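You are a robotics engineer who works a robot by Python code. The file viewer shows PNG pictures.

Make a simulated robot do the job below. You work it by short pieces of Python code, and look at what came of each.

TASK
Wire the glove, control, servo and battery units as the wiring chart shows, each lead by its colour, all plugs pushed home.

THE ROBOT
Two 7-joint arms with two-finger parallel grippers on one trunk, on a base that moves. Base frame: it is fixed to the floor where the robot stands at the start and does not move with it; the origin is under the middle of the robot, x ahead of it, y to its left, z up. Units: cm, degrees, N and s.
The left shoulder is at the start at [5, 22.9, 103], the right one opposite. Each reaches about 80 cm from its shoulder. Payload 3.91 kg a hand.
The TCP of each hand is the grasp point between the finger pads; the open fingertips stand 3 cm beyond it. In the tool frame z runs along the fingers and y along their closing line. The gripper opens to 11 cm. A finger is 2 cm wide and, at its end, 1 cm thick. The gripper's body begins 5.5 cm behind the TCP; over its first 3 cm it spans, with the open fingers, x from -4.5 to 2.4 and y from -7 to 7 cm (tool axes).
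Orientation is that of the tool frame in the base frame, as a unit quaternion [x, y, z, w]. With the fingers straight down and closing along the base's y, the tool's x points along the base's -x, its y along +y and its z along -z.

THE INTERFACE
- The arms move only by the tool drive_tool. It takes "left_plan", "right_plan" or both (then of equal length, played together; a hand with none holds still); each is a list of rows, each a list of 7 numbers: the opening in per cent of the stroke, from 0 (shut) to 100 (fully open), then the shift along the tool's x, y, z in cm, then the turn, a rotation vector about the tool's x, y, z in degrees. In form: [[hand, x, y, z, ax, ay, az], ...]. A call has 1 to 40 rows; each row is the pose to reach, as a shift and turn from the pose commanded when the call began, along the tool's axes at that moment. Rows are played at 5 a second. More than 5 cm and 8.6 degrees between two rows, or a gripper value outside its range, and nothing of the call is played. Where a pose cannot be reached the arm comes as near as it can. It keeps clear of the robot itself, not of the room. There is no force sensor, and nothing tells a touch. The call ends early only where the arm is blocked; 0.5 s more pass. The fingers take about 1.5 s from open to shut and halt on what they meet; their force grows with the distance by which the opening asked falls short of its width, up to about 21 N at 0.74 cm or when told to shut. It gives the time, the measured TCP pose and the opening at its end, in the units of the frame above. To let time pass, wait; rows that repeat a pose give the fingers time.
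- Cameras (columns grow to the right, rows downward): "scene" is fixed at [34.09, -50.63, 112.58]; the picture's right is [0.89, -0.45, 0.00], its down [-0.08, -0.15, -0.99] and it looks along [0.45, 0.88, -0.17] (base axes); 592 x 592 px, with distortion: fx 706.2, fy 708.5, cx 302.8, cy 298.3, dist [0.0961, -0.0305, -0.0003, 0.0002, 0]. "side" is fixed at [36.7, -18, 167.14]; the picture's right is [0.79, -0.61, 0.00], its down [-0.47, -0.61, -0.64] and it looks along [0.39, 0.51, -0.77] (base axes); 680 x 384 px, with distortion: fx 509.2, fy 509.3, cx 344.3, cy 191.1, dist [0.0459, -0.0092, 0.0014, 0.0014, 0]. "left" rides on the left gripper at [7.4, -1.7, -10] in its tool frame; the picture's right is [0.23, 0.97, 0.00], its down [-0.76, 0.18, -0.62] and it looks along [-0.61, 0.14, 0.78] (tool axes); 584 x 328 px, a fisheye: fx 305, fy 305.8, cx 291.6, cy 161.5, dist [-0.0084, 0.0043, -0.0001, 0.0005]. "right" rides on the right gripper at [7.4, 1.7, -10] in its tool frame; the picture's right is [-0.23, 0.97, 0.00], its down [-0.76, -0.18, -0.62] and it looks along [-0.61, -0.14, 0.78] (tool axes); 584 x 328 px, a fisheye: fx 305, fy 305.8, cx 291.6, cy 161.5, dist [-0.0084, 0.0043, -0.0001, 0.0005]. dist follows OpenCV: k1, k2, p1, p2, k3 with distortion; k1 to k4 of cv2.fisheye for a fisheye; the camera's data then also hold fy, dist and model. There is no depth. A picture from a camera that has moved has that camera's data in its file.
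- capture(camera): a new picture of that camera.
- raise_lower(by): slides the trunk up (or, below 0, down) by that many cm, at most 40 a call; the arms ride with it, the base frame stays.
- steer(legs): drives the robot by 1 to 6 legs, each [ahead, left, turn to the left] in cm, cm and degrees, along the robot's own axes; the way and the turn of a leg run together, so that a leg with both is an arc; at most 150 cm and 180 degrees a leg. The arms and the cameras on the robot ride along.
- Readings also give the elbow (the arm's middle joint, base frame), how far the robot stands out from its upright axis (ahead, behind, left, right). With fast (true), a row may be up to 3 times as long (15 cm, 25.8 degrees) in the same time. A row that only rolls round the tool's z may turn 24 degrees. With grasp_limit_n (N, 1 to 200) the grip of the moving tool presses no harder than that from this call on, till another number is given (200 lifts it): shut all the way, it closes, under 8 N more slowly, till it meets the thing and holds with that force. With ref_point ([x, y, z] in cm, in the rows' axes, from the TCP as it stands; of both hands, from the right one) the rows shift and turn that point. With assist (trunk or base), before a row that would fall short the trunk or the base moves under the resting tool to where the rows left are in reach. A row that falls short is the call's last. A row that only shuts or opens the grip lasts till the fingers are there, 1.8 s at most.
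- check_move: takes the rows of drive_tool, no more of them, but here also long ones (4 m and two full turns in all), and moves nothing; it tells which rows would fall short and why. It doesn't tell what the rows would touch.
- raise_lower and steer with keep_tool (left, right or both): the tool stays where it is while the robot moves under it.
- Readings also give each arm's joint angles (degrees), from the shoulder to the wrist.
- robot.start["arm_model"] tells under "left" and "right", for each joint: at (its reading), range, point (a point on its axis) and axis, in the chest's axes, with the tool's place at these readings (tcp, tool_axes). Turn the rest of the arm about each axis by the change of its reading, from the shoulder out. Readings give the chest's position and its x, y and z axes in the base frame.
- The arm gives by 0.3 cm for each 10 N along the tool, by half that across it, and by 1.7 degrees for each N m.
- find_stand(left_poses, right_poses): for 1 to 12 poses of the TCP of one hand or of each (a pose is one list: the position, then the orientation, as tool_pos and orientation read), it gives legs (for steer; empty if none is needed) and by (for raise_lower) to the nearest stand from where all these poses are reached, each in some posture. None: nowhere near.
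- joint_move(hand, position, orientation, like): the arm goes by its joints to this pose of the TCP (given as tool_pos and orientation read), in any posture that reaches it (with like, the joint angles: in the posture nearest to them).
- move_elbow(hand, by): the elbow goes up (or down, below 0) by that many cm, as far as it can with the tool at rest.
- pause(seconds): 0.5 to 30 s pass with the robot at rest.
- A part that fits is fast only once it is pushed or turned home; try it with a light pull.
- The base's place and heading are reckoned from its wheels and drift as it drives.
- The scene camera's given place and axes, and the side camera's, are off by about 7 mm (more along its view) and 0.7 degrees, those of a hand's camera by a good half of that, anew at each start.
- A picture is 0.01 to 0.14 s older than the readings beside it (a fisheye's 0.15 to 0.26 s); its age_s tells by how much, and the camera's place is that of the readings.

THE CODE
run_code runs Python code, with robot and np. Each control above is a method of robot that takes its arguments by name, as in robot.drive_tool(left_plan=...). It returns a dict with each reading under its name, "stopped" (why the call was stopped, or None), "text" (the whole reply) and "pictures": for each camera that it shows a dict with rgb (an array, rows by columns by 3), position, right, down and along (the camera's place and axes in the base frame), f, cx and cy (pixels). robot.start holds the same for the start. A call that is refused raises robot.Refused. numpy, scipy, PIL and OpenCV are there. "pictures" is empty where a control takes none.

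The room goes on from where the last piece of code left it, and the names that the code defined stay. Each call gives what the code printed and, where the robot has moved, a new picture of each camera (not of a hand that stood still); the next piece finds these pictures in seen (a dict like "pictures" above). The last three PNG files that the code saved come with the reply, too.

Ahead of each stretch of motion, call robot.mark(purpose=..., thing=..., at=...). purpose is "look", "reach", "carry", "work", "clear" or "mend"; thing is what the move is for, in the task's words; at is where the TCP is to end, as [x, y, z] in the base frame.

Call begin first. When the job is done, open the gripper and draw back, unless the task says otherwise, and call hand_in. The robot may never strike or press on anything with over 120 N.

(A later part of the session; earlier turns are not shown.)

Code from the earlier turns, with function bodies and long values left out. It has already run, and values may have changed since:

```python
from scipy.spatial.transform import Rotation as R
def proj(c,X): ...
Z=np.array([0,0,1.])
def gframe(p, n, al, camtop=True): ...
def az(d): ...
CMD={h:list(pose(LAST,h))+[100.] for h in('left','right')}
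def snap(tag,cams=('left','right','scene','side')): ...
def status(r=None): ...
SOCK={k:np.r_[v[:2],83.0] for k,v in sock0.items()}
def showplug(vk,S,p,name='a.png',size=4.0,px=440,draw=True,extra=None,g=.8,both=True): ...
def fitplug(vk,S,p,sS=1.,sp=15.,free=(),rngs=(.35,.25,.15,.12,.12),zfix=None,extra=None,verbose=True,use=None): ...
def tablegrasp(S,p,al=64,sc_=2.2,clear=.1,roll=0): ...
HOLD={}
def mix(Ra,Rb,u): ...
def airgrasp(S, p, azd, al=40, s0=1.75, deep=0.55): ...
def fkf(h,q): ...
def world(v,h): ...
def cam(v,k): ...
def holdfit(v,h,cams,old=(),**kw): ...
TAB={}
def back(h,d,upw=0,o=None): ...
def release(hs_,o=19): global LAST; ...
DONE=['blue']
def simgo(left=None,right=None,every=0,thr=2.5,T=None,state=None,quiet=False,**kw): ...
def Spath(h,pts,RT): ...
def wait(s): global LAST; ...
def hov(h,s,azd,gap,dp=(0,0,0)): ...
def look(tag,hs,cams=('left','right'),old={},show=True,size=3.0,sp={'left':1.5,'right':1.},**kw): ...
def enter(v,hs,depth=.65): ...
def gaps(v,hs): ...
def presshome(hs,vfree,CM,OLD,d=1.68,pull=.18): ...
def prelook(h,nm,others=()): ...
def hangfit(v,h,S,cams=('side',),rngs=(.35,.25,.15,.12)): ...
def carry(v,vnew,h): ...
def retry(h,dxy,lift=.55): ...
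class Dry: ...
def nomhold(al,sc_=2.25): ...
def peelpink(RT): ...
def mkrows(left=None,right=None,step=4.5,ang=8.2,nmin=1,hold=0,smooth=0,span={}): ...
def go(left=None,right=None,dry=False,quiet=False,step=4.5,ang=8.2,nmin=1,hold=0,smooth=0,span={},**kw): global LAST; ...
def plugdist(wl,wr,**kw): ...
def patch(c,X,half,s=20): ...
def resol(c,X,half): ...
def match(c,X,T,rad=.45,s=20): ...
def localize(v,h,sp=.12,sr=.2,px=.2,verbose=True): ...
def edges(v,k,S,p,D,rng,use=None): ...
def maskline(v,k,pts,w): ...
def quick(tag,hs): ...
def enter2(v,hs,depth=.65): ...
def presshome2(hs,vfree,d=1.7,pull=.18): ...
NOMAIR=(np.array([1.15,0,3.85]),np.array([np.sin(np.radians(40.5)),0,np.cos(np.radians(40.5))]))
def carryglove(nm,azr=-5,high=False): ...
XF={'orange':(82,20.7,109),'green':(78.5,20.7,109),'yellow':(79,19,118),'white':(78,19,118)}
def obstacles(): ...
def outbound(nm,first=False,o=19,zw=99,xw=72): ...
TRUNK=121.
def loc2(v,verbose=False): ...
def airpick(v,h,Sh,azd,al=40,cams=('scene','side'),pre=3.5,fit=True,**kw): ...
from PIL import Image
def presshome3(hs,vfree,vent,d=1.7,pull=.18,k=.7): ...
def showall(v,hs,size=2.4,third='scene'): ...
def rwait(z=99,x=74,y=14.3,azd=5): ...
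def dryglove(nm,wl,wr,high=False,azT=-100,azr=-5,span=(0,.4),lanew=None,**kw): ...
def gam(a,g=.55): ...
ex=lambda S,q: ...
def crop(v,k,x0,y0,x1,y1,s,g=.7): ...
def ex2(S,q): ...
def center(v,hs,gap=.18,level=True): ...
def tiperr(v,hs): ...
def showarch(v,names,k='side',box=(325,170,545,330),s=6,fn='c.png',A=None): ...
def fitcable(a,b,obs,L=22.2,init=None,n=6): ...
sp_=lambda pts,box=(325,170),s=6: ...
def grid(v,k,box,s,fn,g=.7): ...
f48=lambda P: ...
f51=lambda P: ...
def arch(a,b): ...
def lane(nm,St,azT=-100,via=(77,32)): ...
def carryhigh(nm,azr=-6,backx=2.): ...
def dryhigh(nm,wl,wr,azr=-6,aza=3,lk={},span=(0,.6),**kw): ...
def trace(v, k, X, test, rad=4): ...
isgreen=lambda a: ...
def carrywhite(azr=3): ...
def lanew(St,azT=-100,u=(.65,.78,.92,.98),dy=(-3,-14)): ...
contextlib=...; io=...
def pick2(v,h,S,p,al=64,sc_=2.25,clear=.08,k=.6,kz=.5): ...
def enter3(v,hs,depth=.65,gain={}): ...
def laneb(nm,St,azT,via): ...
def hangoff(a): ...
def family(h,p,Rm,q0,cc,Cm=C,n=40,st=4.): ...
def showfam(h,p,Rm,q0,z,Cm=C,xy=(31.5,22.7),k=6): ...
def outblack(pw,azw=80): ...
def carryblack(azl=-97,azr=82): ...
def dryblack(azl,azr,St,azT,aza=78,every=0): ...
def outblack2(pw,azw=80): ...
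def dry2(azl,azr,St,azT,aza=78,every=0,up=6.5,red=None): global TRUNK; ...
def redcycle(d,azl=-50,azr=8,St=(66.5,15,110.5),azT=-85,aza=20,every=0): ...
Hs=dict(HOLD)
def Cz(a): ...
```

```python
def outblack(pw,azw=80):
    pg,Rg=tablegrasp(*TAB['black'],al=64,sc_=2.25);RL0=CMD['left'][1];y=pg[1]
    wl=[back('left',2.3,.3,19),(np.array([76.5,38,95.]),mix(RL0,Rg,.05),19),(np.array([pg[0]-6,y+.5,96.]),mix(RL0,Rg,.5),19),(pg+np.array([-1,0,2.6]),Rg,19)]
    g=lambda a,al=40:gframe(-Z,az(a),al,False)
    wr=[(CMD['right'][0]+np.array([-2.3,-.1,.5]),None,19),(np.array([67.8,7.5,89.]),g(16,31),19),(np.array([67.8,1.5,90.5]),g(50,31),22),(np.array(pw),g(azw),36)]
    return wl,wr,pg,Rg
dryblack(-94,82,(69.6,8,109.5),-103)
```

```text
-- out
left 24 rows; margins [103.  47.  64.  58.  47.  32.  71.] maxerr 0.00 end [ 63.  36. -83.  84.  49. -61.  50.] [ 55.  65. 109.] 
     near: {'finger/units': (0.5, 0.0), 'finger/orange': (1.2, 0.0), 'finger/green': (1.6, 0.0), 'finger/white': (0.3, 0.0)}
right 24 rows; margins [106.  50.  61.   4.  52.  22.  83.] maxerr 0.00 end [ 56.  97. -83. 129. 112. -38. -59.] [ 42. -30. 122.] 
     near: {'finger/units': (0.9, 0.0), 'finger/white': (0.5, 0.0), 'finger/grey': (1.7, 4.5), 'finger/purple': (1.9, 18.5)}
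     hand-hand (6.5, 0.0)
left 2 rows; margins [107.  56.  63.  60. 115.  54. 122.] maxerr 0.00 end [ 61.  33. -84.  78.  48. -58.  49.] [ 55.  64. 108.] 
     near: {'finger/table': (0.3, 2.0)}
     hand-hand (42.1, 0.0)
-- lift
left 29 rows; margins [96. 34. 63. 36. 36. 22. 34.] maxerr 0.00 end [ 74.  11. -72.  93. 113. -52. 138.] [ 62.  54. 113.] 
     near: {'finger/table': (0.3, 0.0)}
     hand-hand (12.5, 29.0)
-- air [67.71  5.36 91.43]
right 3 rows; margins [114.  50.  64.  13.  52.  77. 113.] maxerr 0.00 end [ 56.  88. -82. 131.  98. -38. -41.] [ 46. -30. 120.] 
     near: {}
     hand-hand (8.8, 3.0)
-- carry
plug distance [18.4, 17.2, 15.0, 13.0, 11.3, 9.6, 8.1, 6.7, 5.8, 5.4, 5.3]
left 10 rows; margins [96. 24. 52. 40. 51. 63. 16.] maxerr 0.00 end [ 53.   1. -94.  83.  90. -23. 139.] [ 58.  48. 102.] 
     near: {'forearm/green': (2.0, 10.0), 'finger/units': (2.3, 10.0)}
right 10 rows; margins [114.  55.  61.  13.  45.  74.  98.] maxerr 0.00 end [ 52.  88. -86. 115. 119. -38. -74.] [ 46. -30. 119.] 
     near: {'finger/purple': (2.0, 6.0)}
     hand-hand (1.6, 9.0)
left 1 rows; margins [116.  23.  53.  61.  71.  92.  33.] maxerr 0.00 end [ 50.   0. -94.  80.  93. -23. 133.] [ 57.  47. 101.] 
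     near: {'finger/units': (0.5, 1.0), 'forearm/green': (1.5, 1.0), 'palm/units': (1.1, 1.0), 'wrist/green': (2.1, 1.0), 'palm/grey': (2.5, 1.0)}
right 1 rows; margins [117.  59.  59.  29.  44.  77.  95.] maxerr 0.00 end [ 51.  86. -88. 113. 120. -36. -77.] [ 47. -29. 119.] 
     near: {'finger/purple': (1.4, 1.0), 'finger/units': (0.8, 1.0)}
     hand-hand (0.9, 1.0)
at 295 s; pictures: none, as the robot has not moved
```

```python
def smin(h,q):
    pp,RR,pts,axs=fkf(h,np.array(q,float));J=np.vstack([np.cross(axs,pp-pts).T,20*axs.T]);return np.linalg.svd(J)[1][-1].round(2)
for q in ([56,97,-83,129,112,-38,-59],[56,88,-82,131,98,-38,-41],[52,88,-86,115,119,-38,-74],[51,93,-87,136,57,-25,8],[30,82,-57,95,160,-64,70],[42,43,-82,132,7,-92,87],[8,59,-8,90,122,-81,96],[30,70,-50,115,110,-55,-50]):print(q,smin('right',q))
for q in ([53,1,-94,83,90,-23,139],[44,26,-63,79,111,-54,103],[64,22,-71,36,67,-49,4],[30,-6,-64,78,76,-53,121]):print(q,smin('left',q))
Hs=dict(HOLD);HOLD['right']=NOMAIR
showfam('right',*hov('right','SP',82,0),[52,88,-86,115,119,-38,-74],121,k=10);HOLD.update(Hs)
```

```text
[56, 97, -83, 129, 112, -38, -59] 5.43
[56, 88, -82, 131, 98, -38, -41] 5.26
[52, 88, -86, 115, 119, -38, -74] 5.53
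[51, 93, -87, 136, 57, -25, 8] 3.33
[30, 82, -57, 95, 160, -64, 70] 8.43
[42, 43, -82, 132, 7, -92, 87] 10.38
[8, 59, -8, 90, 122, -81, 96] 7.77
[30, 70, -50, 115, 110, -55, -50] 8.02
[53, 1, -94, 83, 90, -23, 139] 3.38
[44, 26, -63, 79, 111, -54, 103] 7.53
[64, 22, -71, 36, 67, -49, 4] 4.35
[30, -6, -64, 78, 76, -53, 121] 7.05
      [-18  50  10 115  87 -77 -64] [ 39. -24. 102.] margin 29
      [-21  64   3 115  96 -62 -65] [ 40. -27. 108.] margin 29
      [-20  77  -7 115 106 -49 -68] [ 43. -29. 114.] margin 29
      [ -8  84 -23 115 113 -42 -71] [ 45. -30. 117.] margin 29
      [  7  86 -40 115 116 -40 -73] [ 45. -30. 118.] margin 29
      [ 24  87 -58 115 117 -38 -74] [ 46. -30. 119.] margin 29
      [ 41  88 -75 115 118 -38 -75] [ 46. -30. 119.] margin 29
      [ 57  88 -92 115 119 -37 -75] [ 46. -30. 119.] margin 29
      [  74   88 -109  115  120  -36  -76] [ 46. -30. 119.] margin 29
      [  91   87 -126  115  121  -36  -77] [ 47. -30. 120.] margin 20
      [ 107   86 -144  115  123  -34  -78] [ 47. -29. 120.] margin 3
at 295 s; pictures: none, as the robot has not moved
```

```python
robot.mark(purpose='clear',thing='white lead',at=[76.6,28.5,88])
release(['left','right'])
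XF['black']=(69.6,8,109.5)
pa,Ra=airgrasp(np.array(XF['black'])+hangoff(-103),-Z,78)
wl,wr,pg,Rg=outblack(pa-5*az(78)+.3*Z,78)
robot.mark(purpose='reach',thing='black lead',at=[float(x) for x in pg])
go(wl,wr,step=4.2,hold=1)
V81,S,p=prelook('left','black')
```

```text
left tcp [86.13 47.92 85.58] err [-0.07  0.21 -0.22] rot [-0.28  0.09 -0.25] open 2.09 q [ 62  36 -82  84  49 -61  49] elb [ 54.  65. 109.]
right tcp [66.47 -1.22 95.1 ] err [ 0.13 -0.15 -0.26] rot [ 0.42 -0.08  0.24] open 4.01 q [ 54  96 -82 128 113 -38 -60] elb [ 42. -31. 122.]
t 301.5 chest [31.51, 22.62, 120.98] stopped None
left no landmarks
right loc n 1 + 20 d [ 0.02 -0.14  0.08  0.04  0.07 -0.06] med 0.05 act-cmd [ 0.13 -0.22 -0.21] [ 0.4  -0.08  0.14]
S [89.76 47.78 80.46] p [1.0, 0.017, -0.002] sd [0.04 0.01 0.02 0.31 0.17] n [52] med 0.17 {}
moved [-0.11 -0.02  0.02]
at 301 s; pictures: scene, right, left, side, a.png
```

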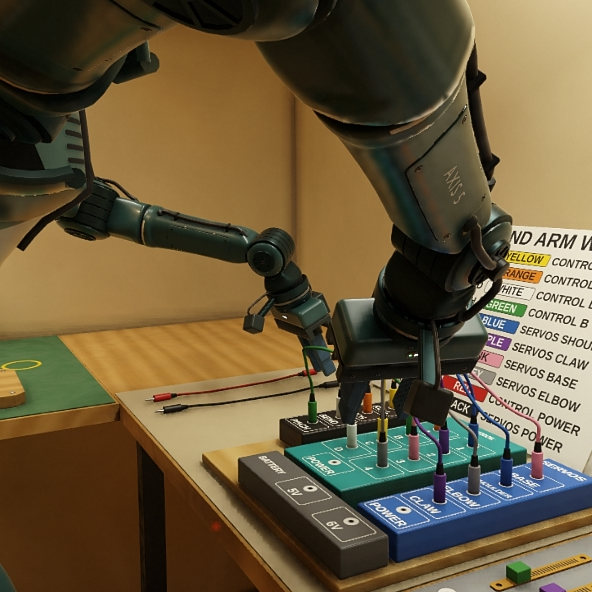

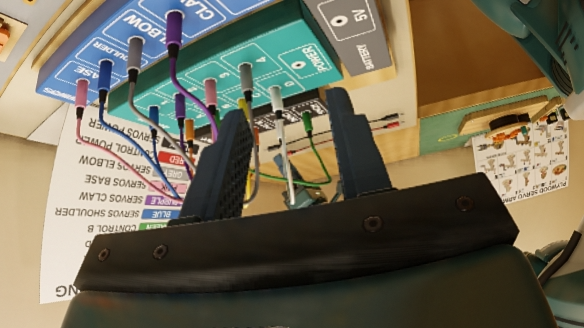

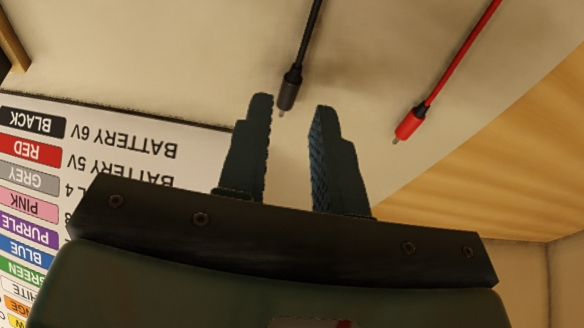

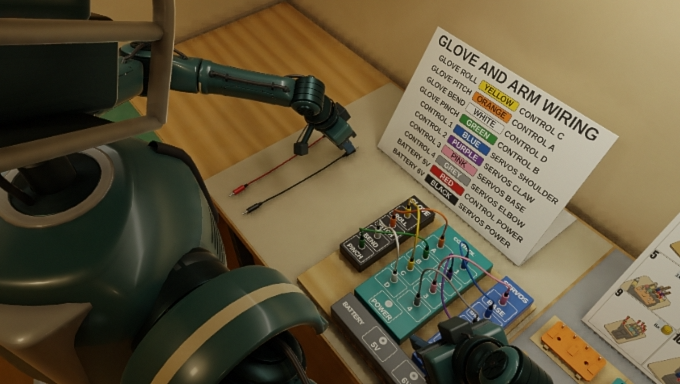

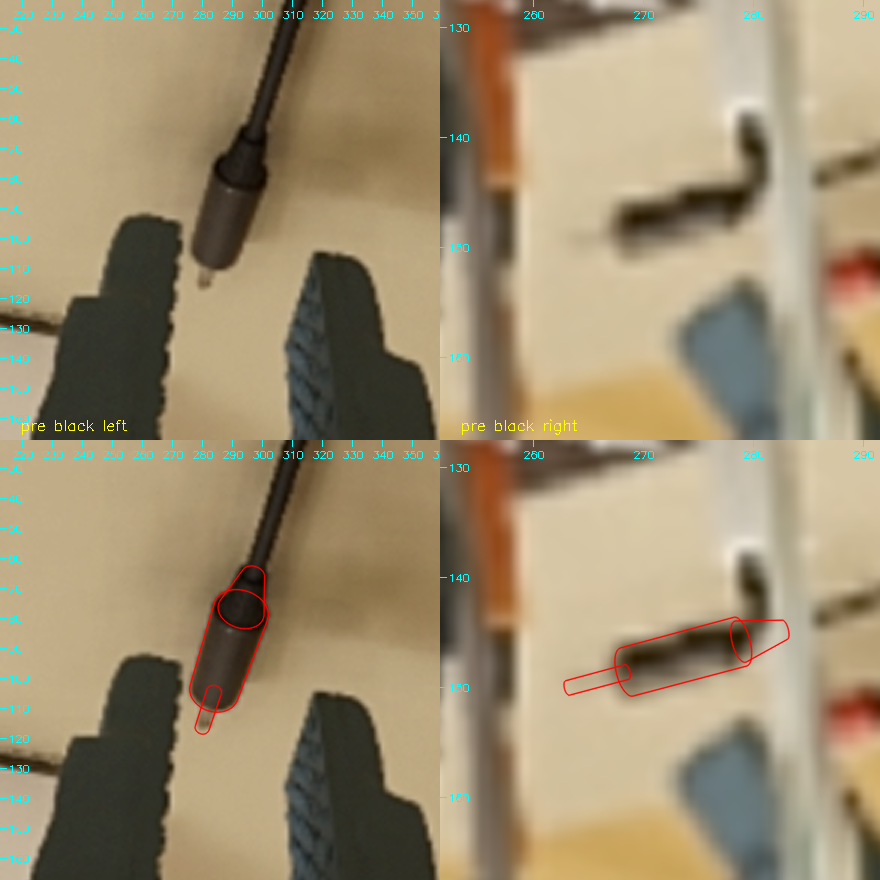

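```python
V82=pick2(V81,'left',S,p,kz=.35);status()
wl=laneb('black',XF['black'],-103,[((67.3,26,109.5),.96)]);simgo(wl,smooth=4.35,step=3.6)
```

```text
left no landmarks
down err [-0.    0.2  -0.01]
left no landmarks
open 0.97 hold (array([-1.21,  0.  ,  3.61]), array([-0.9 ,  0.  ,  0.44])) corner z 80.05
left tcp [87.04 47.89 83.15] err [-0.11  0.29 -0.12] rot [-0.04 -0.04 -0.1 ] open 0.97 q [ 60  33 -82  78  48 -58  48] elb [ 55.  64. 108.]
right tcp [66.45 -1.2  95.09] err [ 0.11 -0.13 -0.27] rot [ 0.42 -0.03  0.09] open 4.01 q [ 54  96 -82 128 113 -38 -60] elb [ 43. -30. 122.]
t 303.3 chest [31.5, 22.62, 120.98] stopped None
left 33 rows; margins [96. 34. 65. 35. 36. 22. 33.] maxerr 0.00 end [ 74.  11. -71.  93. 112. -53. 139.] [ 62.  54. 113.] 
     near: {'finger/table': (0.4, 0.0)}
     hand-hand (12.5, 33.0)
at 303 s; pictures: scene, left, side, a.png
```

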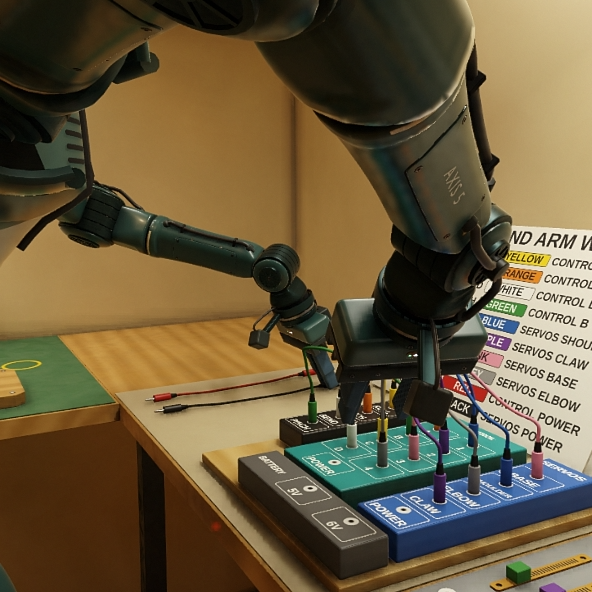

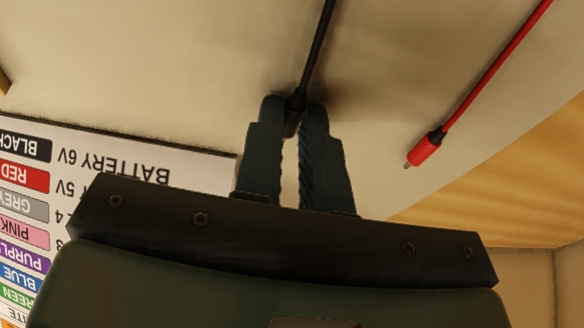

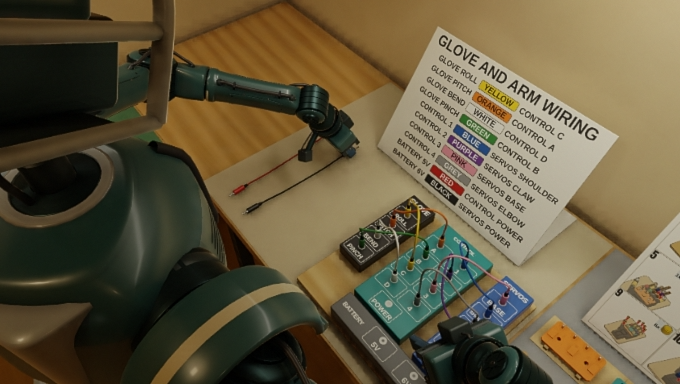

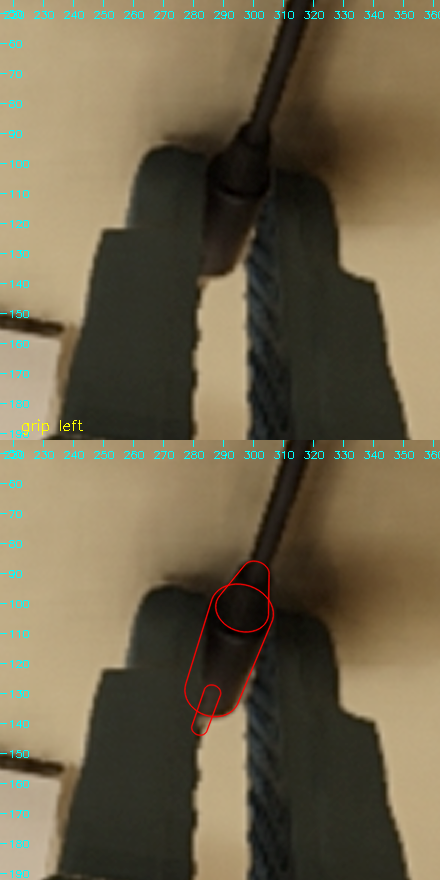

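```python
robot.mark(purpose='carry',thing='black lead',at=[float(x) for x in wl[-1][0]])
go(wl,smooth=4.35,step=3.6)
wait(7)
V83=snap('hang');loc2(V83,True)
Sl,pl=world(V83,'left');Sg=Sl+hangoff(-103);print(Sl,Sg)
showplug([(V83,'right'),(V83,'scene'),(V83,'side')],Sg,-Z,size=7)
```

```text
left tcp [ 70.12  11.09 112.01] err [-0.09  0.45 -0.17] rot [-0.19 -0.01 -0.09] open 0.97 q [ 74  12 -72  94 113 -52 138] elb [ 62.  54. 113.]
right tcp [66.45 -1.19 95.09] err [ 0.11 -0.12 -0.27] rot [ 0.42 -0.03  0.09] open 4.01 q [ 54  96 -82 128 113 -38 -60] elb [ 43. -30. 122.]
t 310.4 chest [31.5, 22.63, 120.96] stopped None
left loc n 1 + 9 d [ 0.01 -0.03 -0.1   0.   -0.02  0.01] med 0.05 act-cmd [-0.07  0.34 -0.23] [-0.18 -0.15 -0.16]
right loc n 2 + 20 d [ 0.03 -0.13  0.07  0.05  0.05 -0.05] med 0.04 act-cmd [ 0.12 -0.19 -0.23] [ 0.41 -0.06  0.07]
[ 69.53   8.34 109.27] [67.64  5.69 91.2 ]
at 317 s; pictures: scene, left, side, a.png
```

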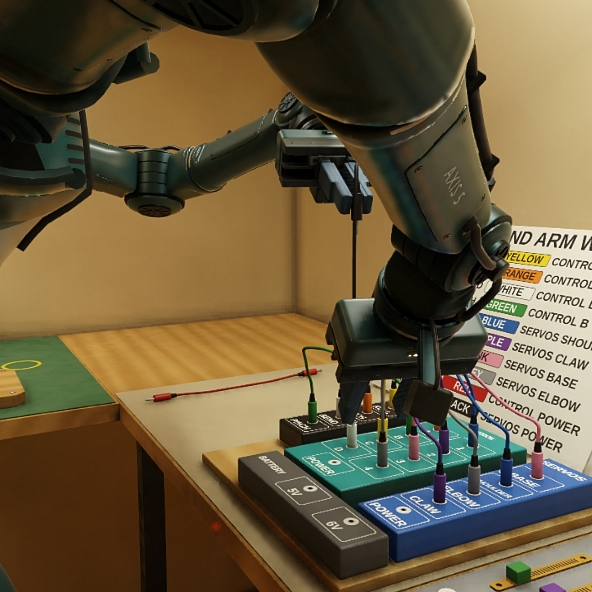

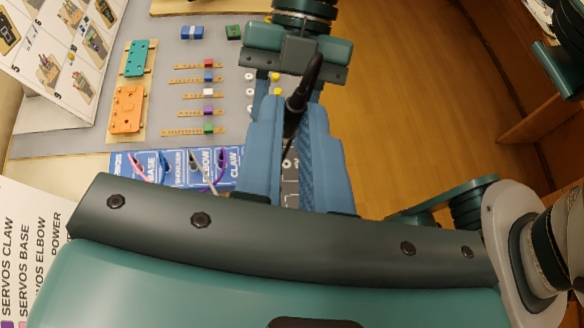

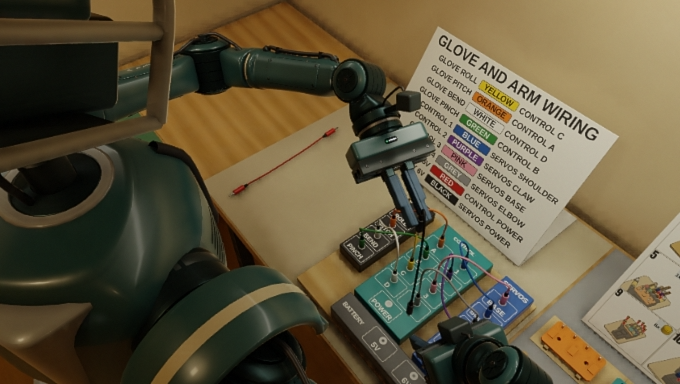

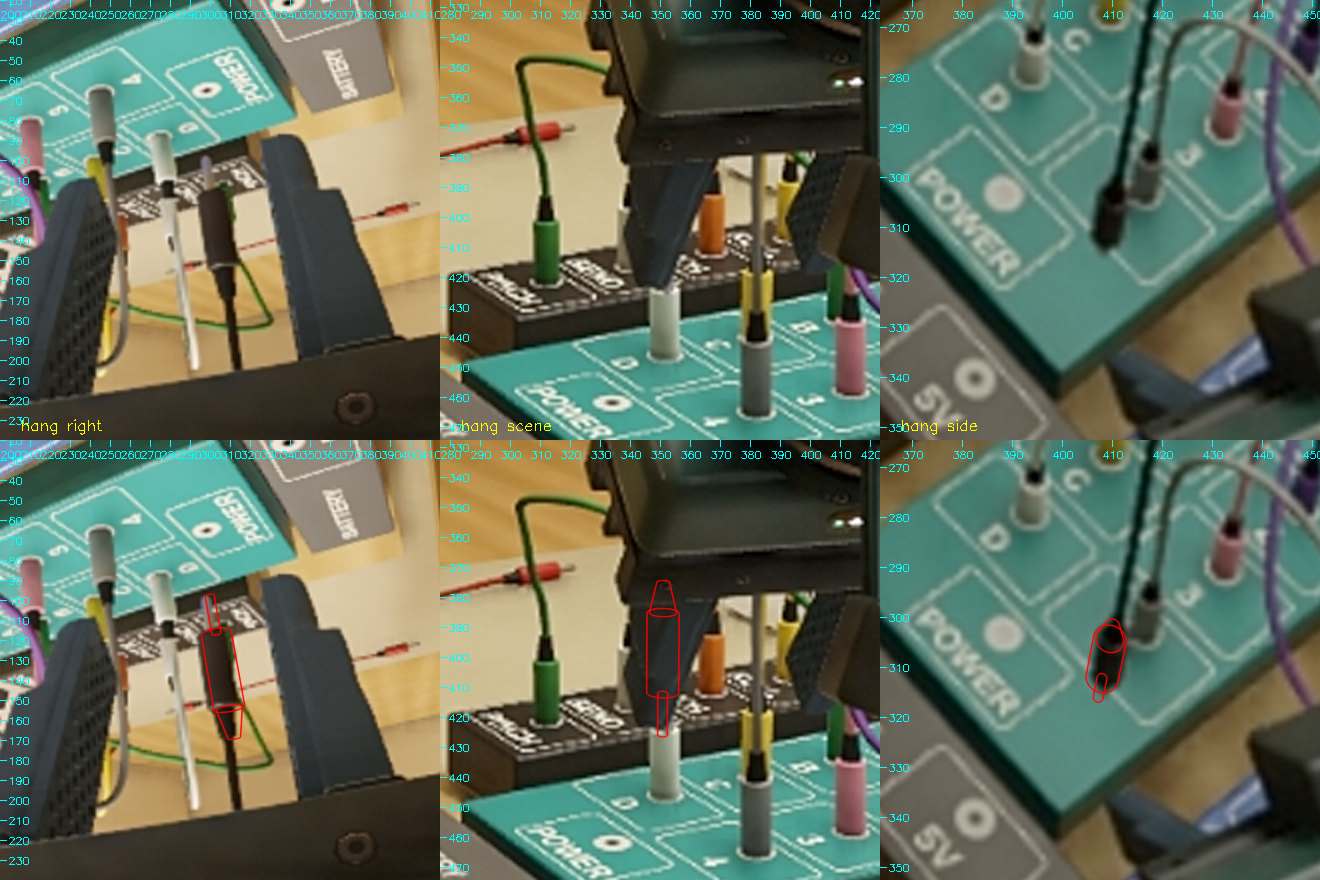

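```python
Sh=hangfit(V83,'right',Sg+[.1,0,0],cams=('side',));print(Sh-Sl)
assert np.linalg.norm(Sh-Sg)<.5
robot.mark(purpose='reach',thing='black lead, hanging plug',at=[float(x) for x in airgrasp(Sh,-Z,78)[0]])
V84=airpick(V83,'right',Sh,78,cams=(),pre=2.6)
H0={h:HOLD[h] for h in HOLD}
wl,wr=carryblack(-94,82);plugdist(wl,wr,step=3.,span={'right':(0,.6)});simgo(wl,wr,step=3.,span={'right':(0,.6)},hold=1)
rows,T=mkrows(wl,wr,step=3.,span={'right':(0,.6)},hold=1);print(robot.check_move(**rows)['text'])
```

```text
S [67.83  5.71 91.17] p [-0.018, -0.037, -0.999] sd [0.02 0.03 0.01 0.72 0.47] n [50, 49] med 0.22 {}
[ -1.7   -2.62 -18.1 ]
right 3 rows; margins [115.  50.  65.  13.  52.  77. 113.] maxerr 0.00 end [ 55.  87. -80. 131.  96. -38. -38.] [ 47. -29. 119.] 
     near: {}
     hand-hand (8.4, 3.0)
open 0.98
left loc n 0 + 9 d [ 0.    0.02 -0.01  0.02 -0.02 -0.07] med 0.03 act-cmd [-0.07  0.39 -0.15] [-0.17 -0.15 -0.24]
right loc n 1 + 15 d [ 0.06 -0.04  0.01  0.12  0.08  0.02] med 0.05 act-cmd [ 0.   -0.18 -0.04] [0.28 0.25 0.13]
expected (array([1.22, 0.  , 3.95]), array([0.64, 0.  , 0.77]))
plug distance [18.5, 17.5, 16.0, 14.9, 13.8, 12.6, 11.6, 9.9, 7.9, 6.2, 5.4, 5.3]
left 11 rows; margins [96. 24. 53. 40. 52. 63. 16.] maxerr 0.00 end [ 52.   1. -94.  83.  89. -24. 139.] [ 58.  48. 102.] 
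     near: {'forearm/green': (2.1, 11.0), 'finger/units': (2.3, 11.0)}
right 11 rows; margins [116.  55.  63.  13.  47.  74.  99.] maxerr 0.00 end [ 50.  88. -84. 116. 117. -38. -73.] [ 46. -30. 119.] 
     near: {'finger/purple': (2.1, 11.0)}
     hand-hand (1.6, 9.5)
every row is in reach
at 319 s; pictures: scene, right, side, a.png
```

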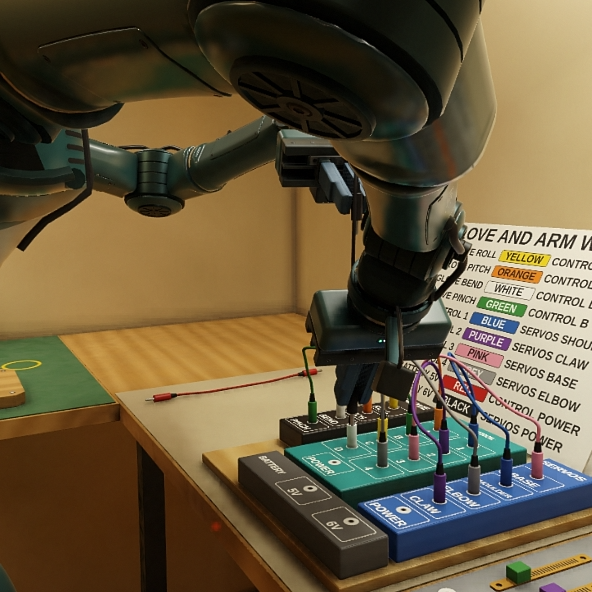

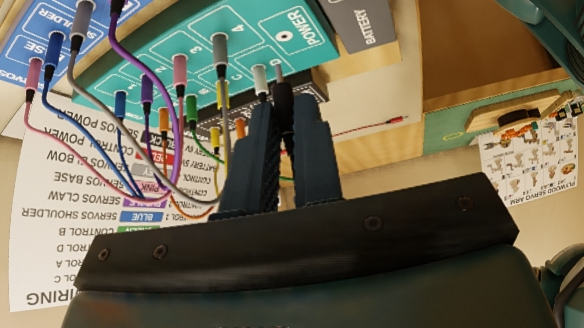

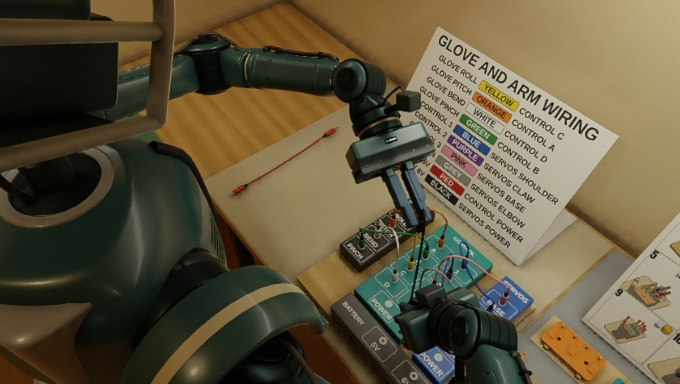

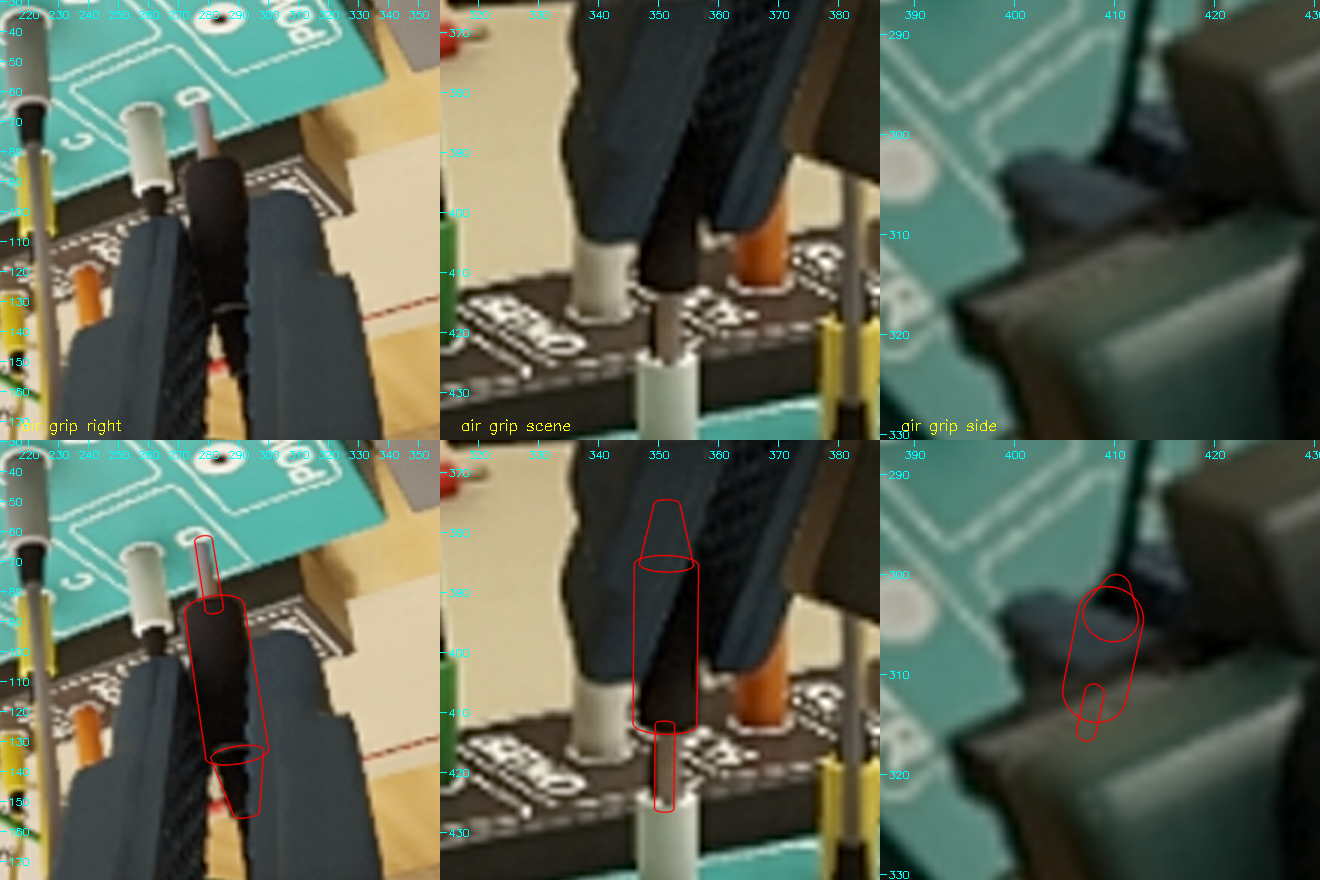

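```python
robot.mark(purpose='carry',thing='black lead, to 6V and servos POWER',at=[float(x) for x in wl[-1][0]])
go(wl,wr,step=3.,span={'right':(0,.6)},hold=2)
hs={'left':'6V','right':'SP'}
V85=snap('hover');loc2(V85,True);print(tiperr(V85,hs))
showall(V85,hs,3)
Image.fromarray(gam(V85['side']['rgb'][250:384,320:520])).resize((1200,804),Image.BICUBIC).save('c.png')
```

```text
left tcp [63.74  2.1  88.25] err [-0.33  0.18 -0.18] rot [-0.13 -0.21 -0.17] open 0.97 q [ 53   1 -95  84  89 -23 139] elb [ 58.  48. 102.]
right tcp [68.97 -2.63 89.5 ] err [ 0.01 -0.08 -0.06] rot [0.15 0.09 0.1 ] open 0.98 q [ 49  88 -82 116 118 -38 -73] elb [ 46. -30. 119.]
t 322.1 chest [31.47, 22.7, 120.82] stopped None
left loc n 0 + 12 d [-0.05  0.02 -0.01 -0.01 -0.02 -0.05] med 0.03 act-cmd [-0.33  0.29 -0.31] [-0.15 -0.22 -0.26]
right loc n 0 + 18 d [ 0.04 -0.06 -0.05  0.04  0.06 -0.06] med 0.04 act-cmd [ 0.03 -0.12 -0.09] [0.18 0.12 0.01]
{'left': array([-0.33,  0.28,  0.1 ]), 'right': array([ 0.01, -0.1 ,  0.31])}
at 322 s; pictures: scene, right, left, side, a.png, b.png, c.png
```

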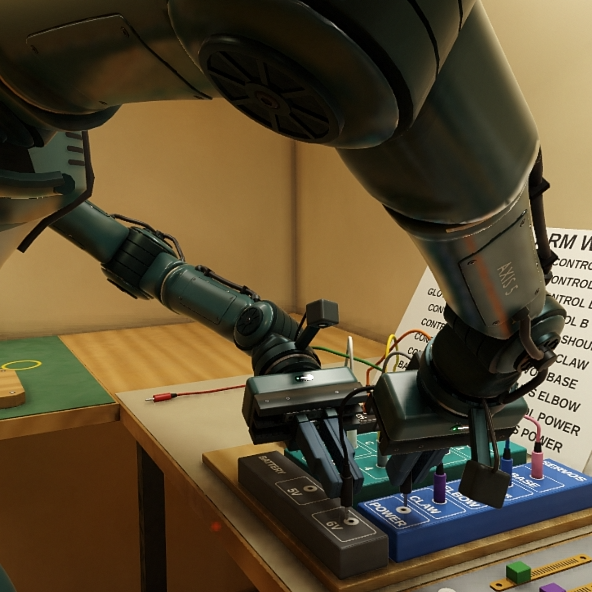

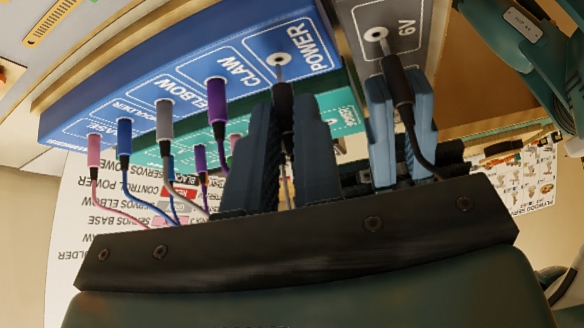

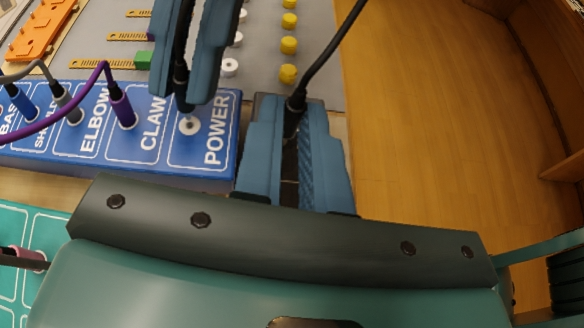

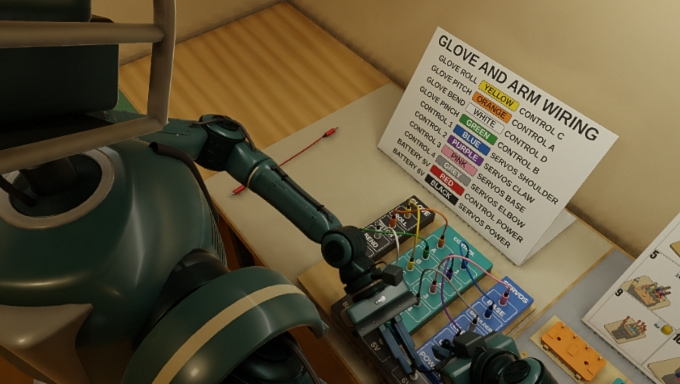

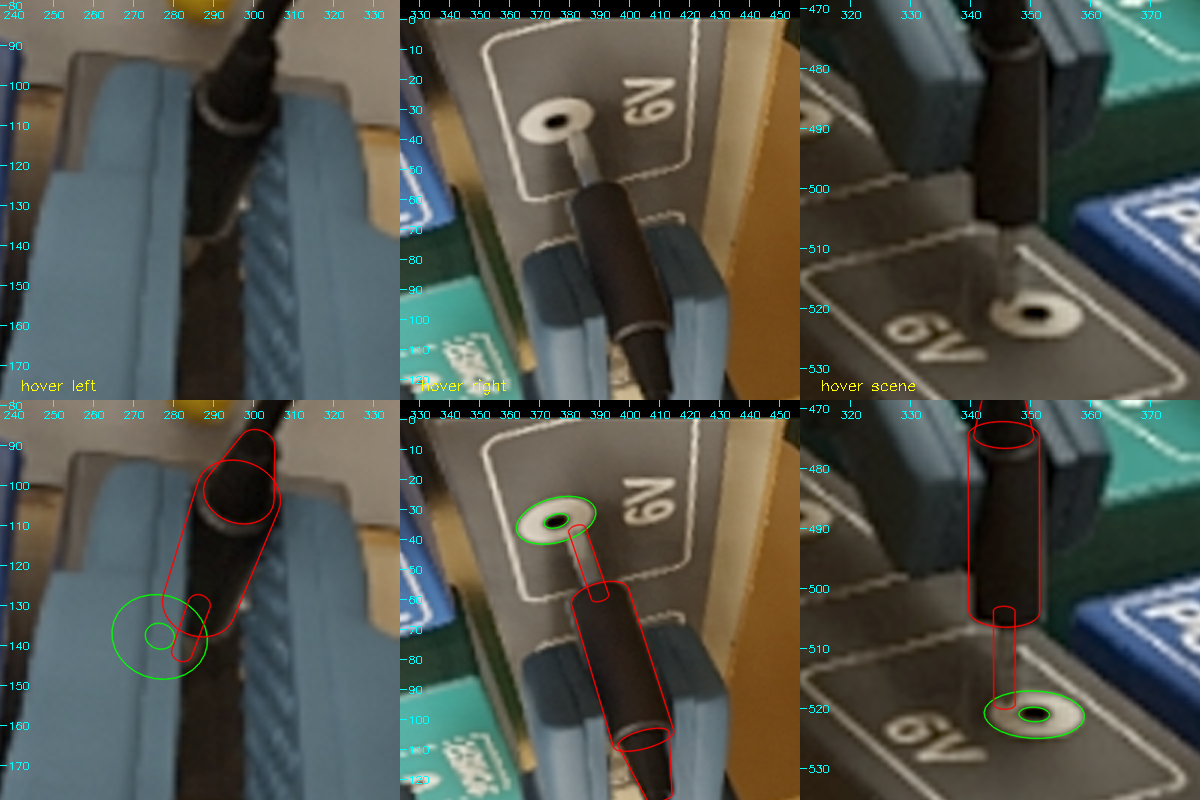

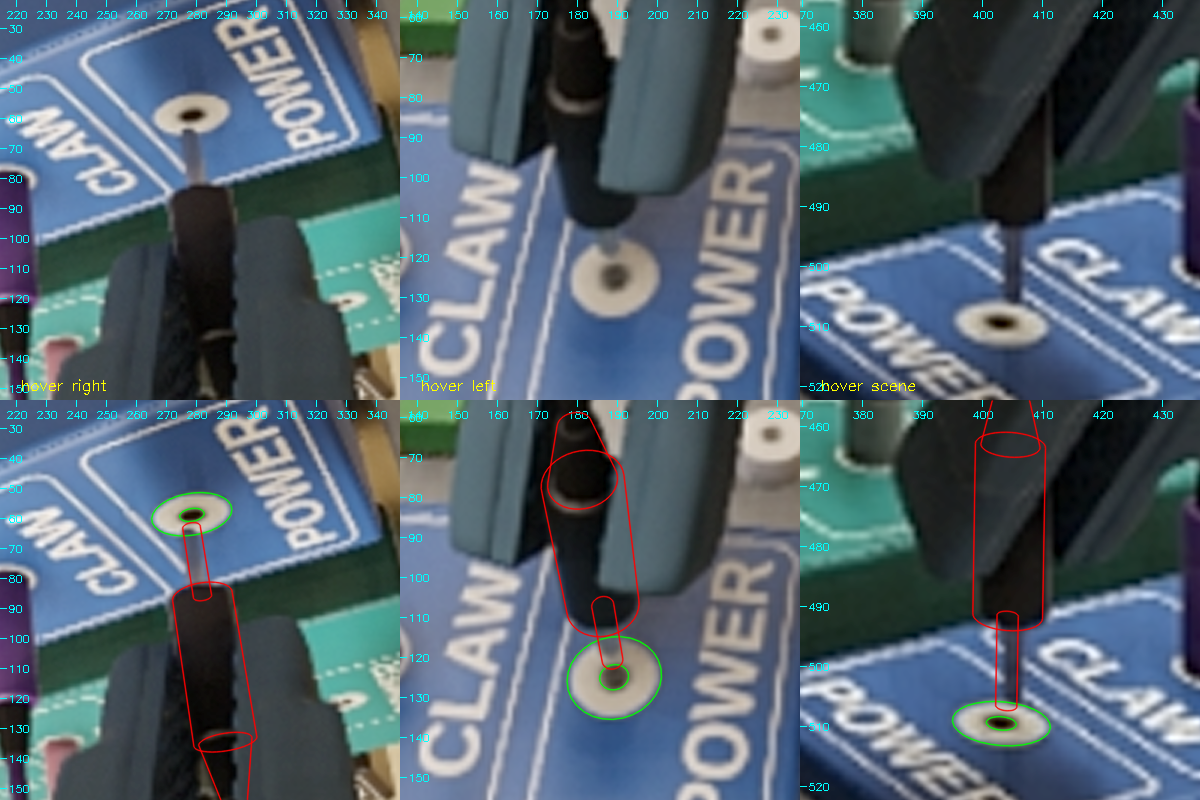

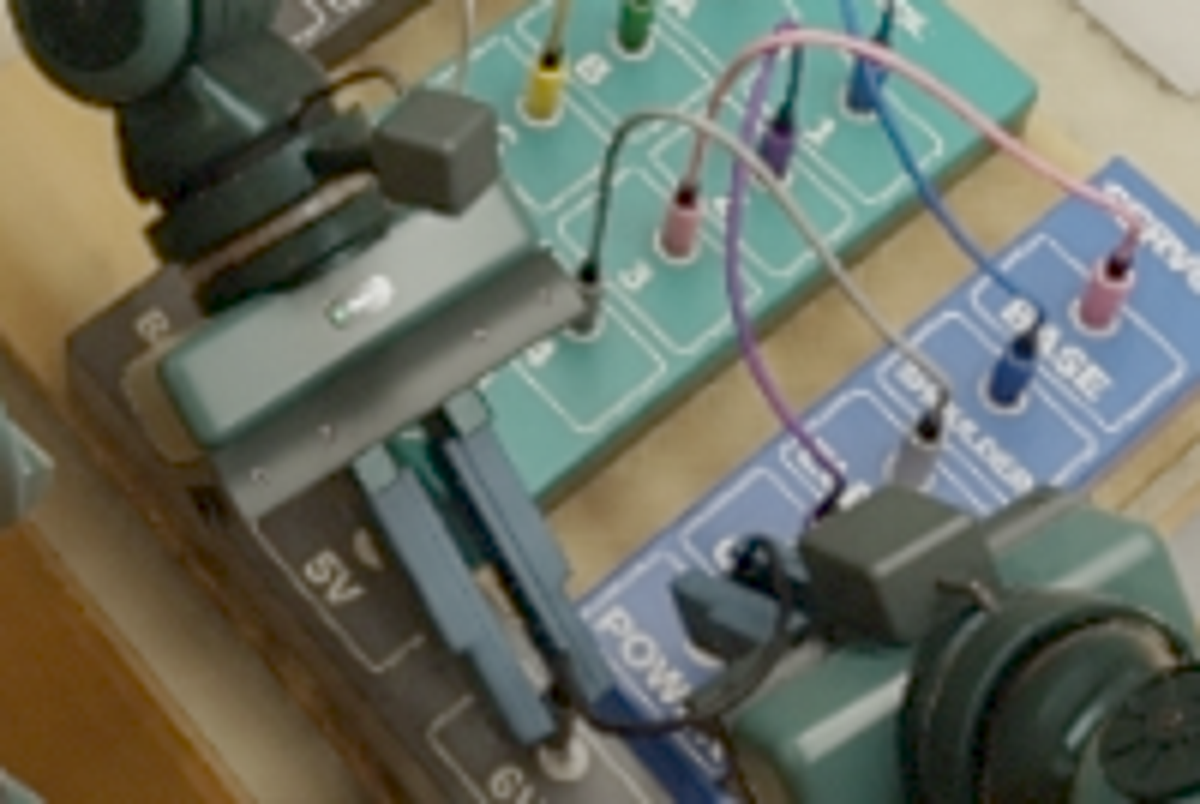

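```python
holdfit(V85,'left',('left','right','scene'),sp=1.,sS=.15);holdfit(V85,'right',('right','left','scene'),sp=1.,sS=.15);print(tiperr(V85,hs))
assert max(np.linalg.norm(HOLD[h][0]-H0[h][0]) for h in hs)<.2
robot.mark(purpose='work',thing='black lead: plugs into 6V and servos POWER',at=[64.07,1.9,86.6])
V86=center(V85,hs,gap=.25);showall(V86,hs,2.4)
```

```text
S [63.58 -0.48 85.44] p [0.012, 0.006, -1.0] sd [0.01 0.01 0.01 0.33 0.26] n [15, 40, 39] med 0.23 {}
left hold S [-1.23 -0.04  3.6 ] p [-0.9  -0.01  0.43] alpha 64.4
S [69.22 -1.14 85.72] p [0.006, 0.008, -1.0] sd [0.01 0.01 0.01 0.34 0.3 ] n [26, 30, 21] med 0.19 {}
right hold S [ 1.22 -0.03  3.87] p [ 0.64 -0.01  0.77] alpha 39.5
{'left': array([-0.28,  0.31,  0.09]), 'right': array([ 0.05, -0.15,  0.37])}
centred left 6V tip-sock [-0.05  0.09  0.26] act-cmd [-0.38  0.37 -0.29]
centred right SP tip-sock [ 0.01 -0.1   0.29] act-cmd [ 0.02 -0.22 -0.05]
at 323 s; pictures: scene, left, side, a.png, b.png
```

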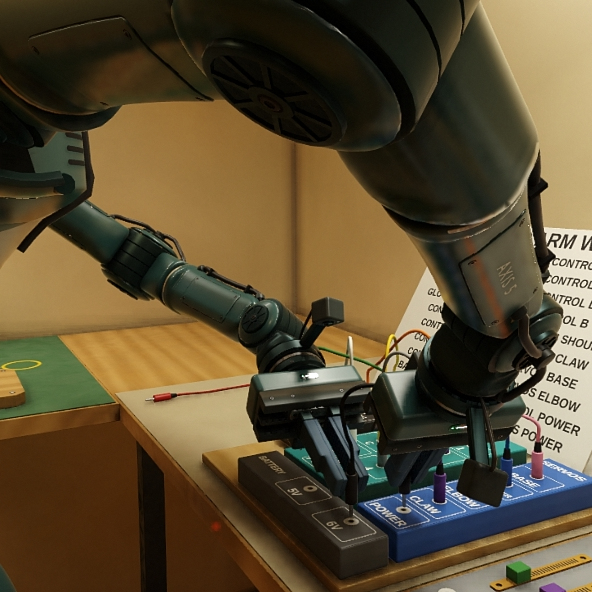

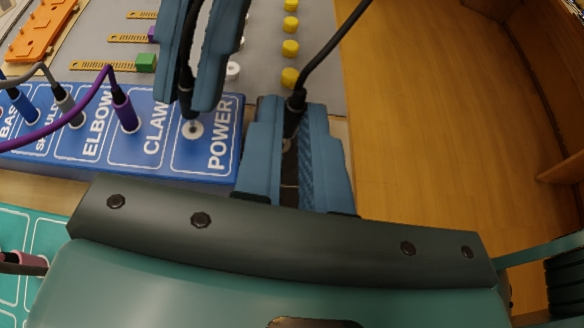

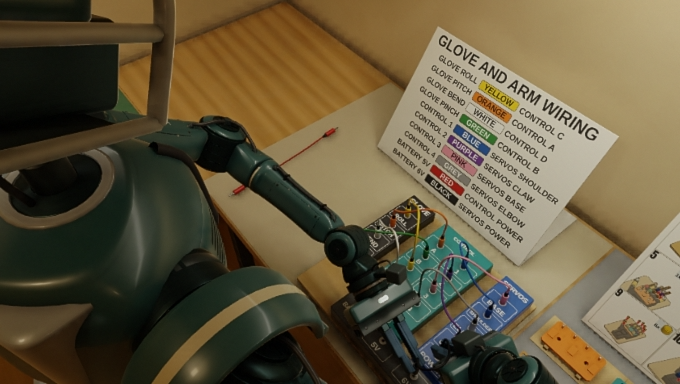

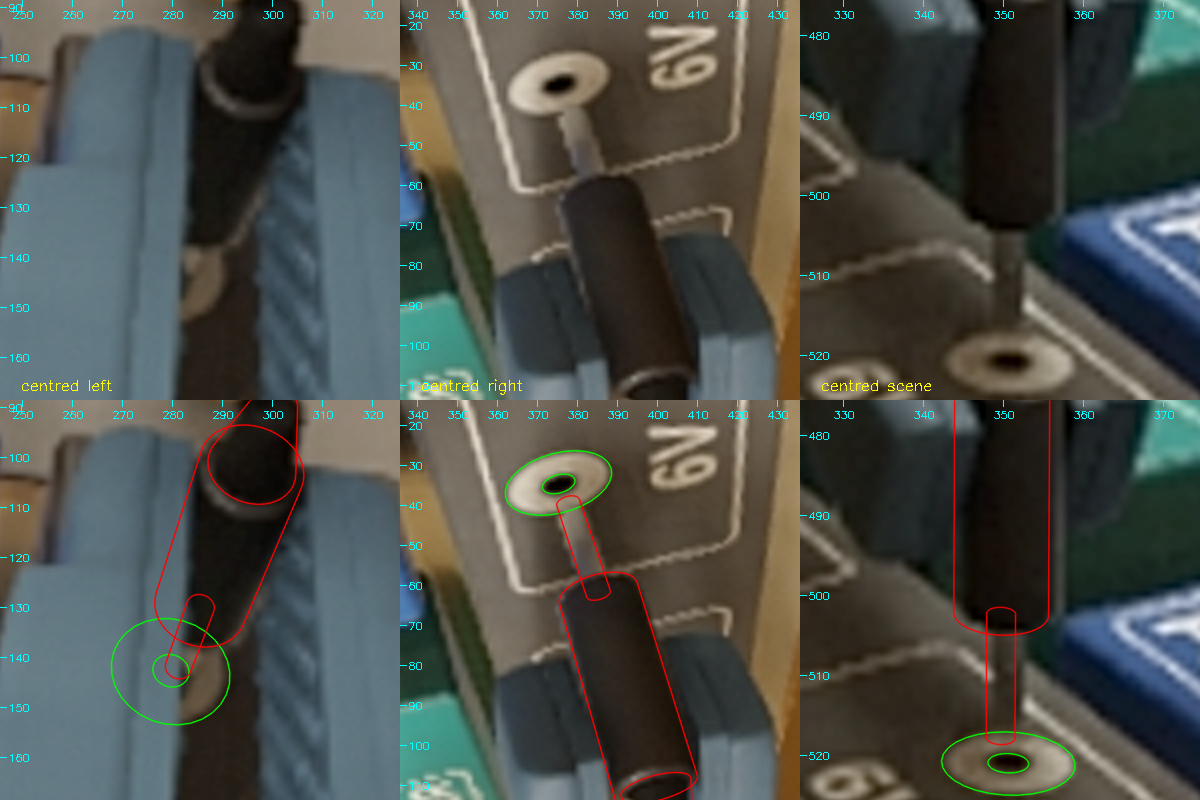

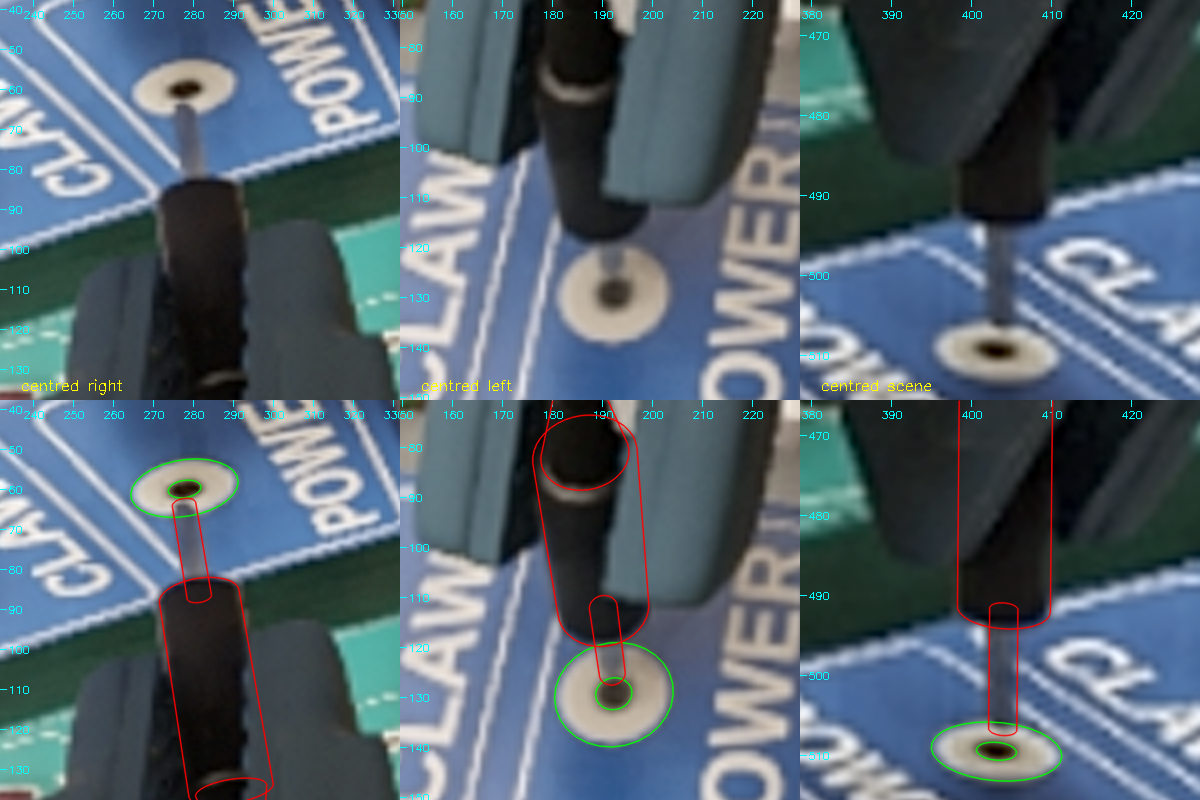

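```python
for h,s in hs.items():
    S0,p0=world(V86,h);o='right' if h=='left' else 'left'
    for cams in ((o,'scene'),(h,'scene'),(h,o),(h,o,'scene')):
        S,p,_=fitplug([(V86,k) for k in cams],S0,p0,sS=.3,sp=.7,rngs=(.2,.15,.12,.1),verbose=False);print(h,cams,S+1.4*p-SOCK[s])
Image.fromarray(np.hstack([crop(V86,'scene',336,494,366,530,15),crop(V86,'right',362,24,392,60,15),crop(V86,'left',270,124,300,160,15,g=.5)])).save('a.png')
for k in('scene','right','left'):print(k,proj(cam(V86,k),SOCK['6V']))
```

```text
left ('right', 'scene') [-0.04 -0.03  0.35]
left ('left', 'scene') [0.04 0.08 0.28]
left ('left', 'right') [-0.06  0.1   0.28]
left ('left', 'right', 'scene') [-0.02  0.03  0.29]
right ('left', 'scene') [-0.01 -0.09  0.31]
right ('right', 'scene') [ 0.04 -0.04  0.26]
right ('right', 'left') [ 0.   -0.12  0.3 ]
right ('right', 'left', 'scene') [-0.  -0.1  0.3]
scene [[350.54 520.9 ]]
right [[375.19  34.51]]
left [[279.7  142.64]]
at 323 s; pictures: a.png
```

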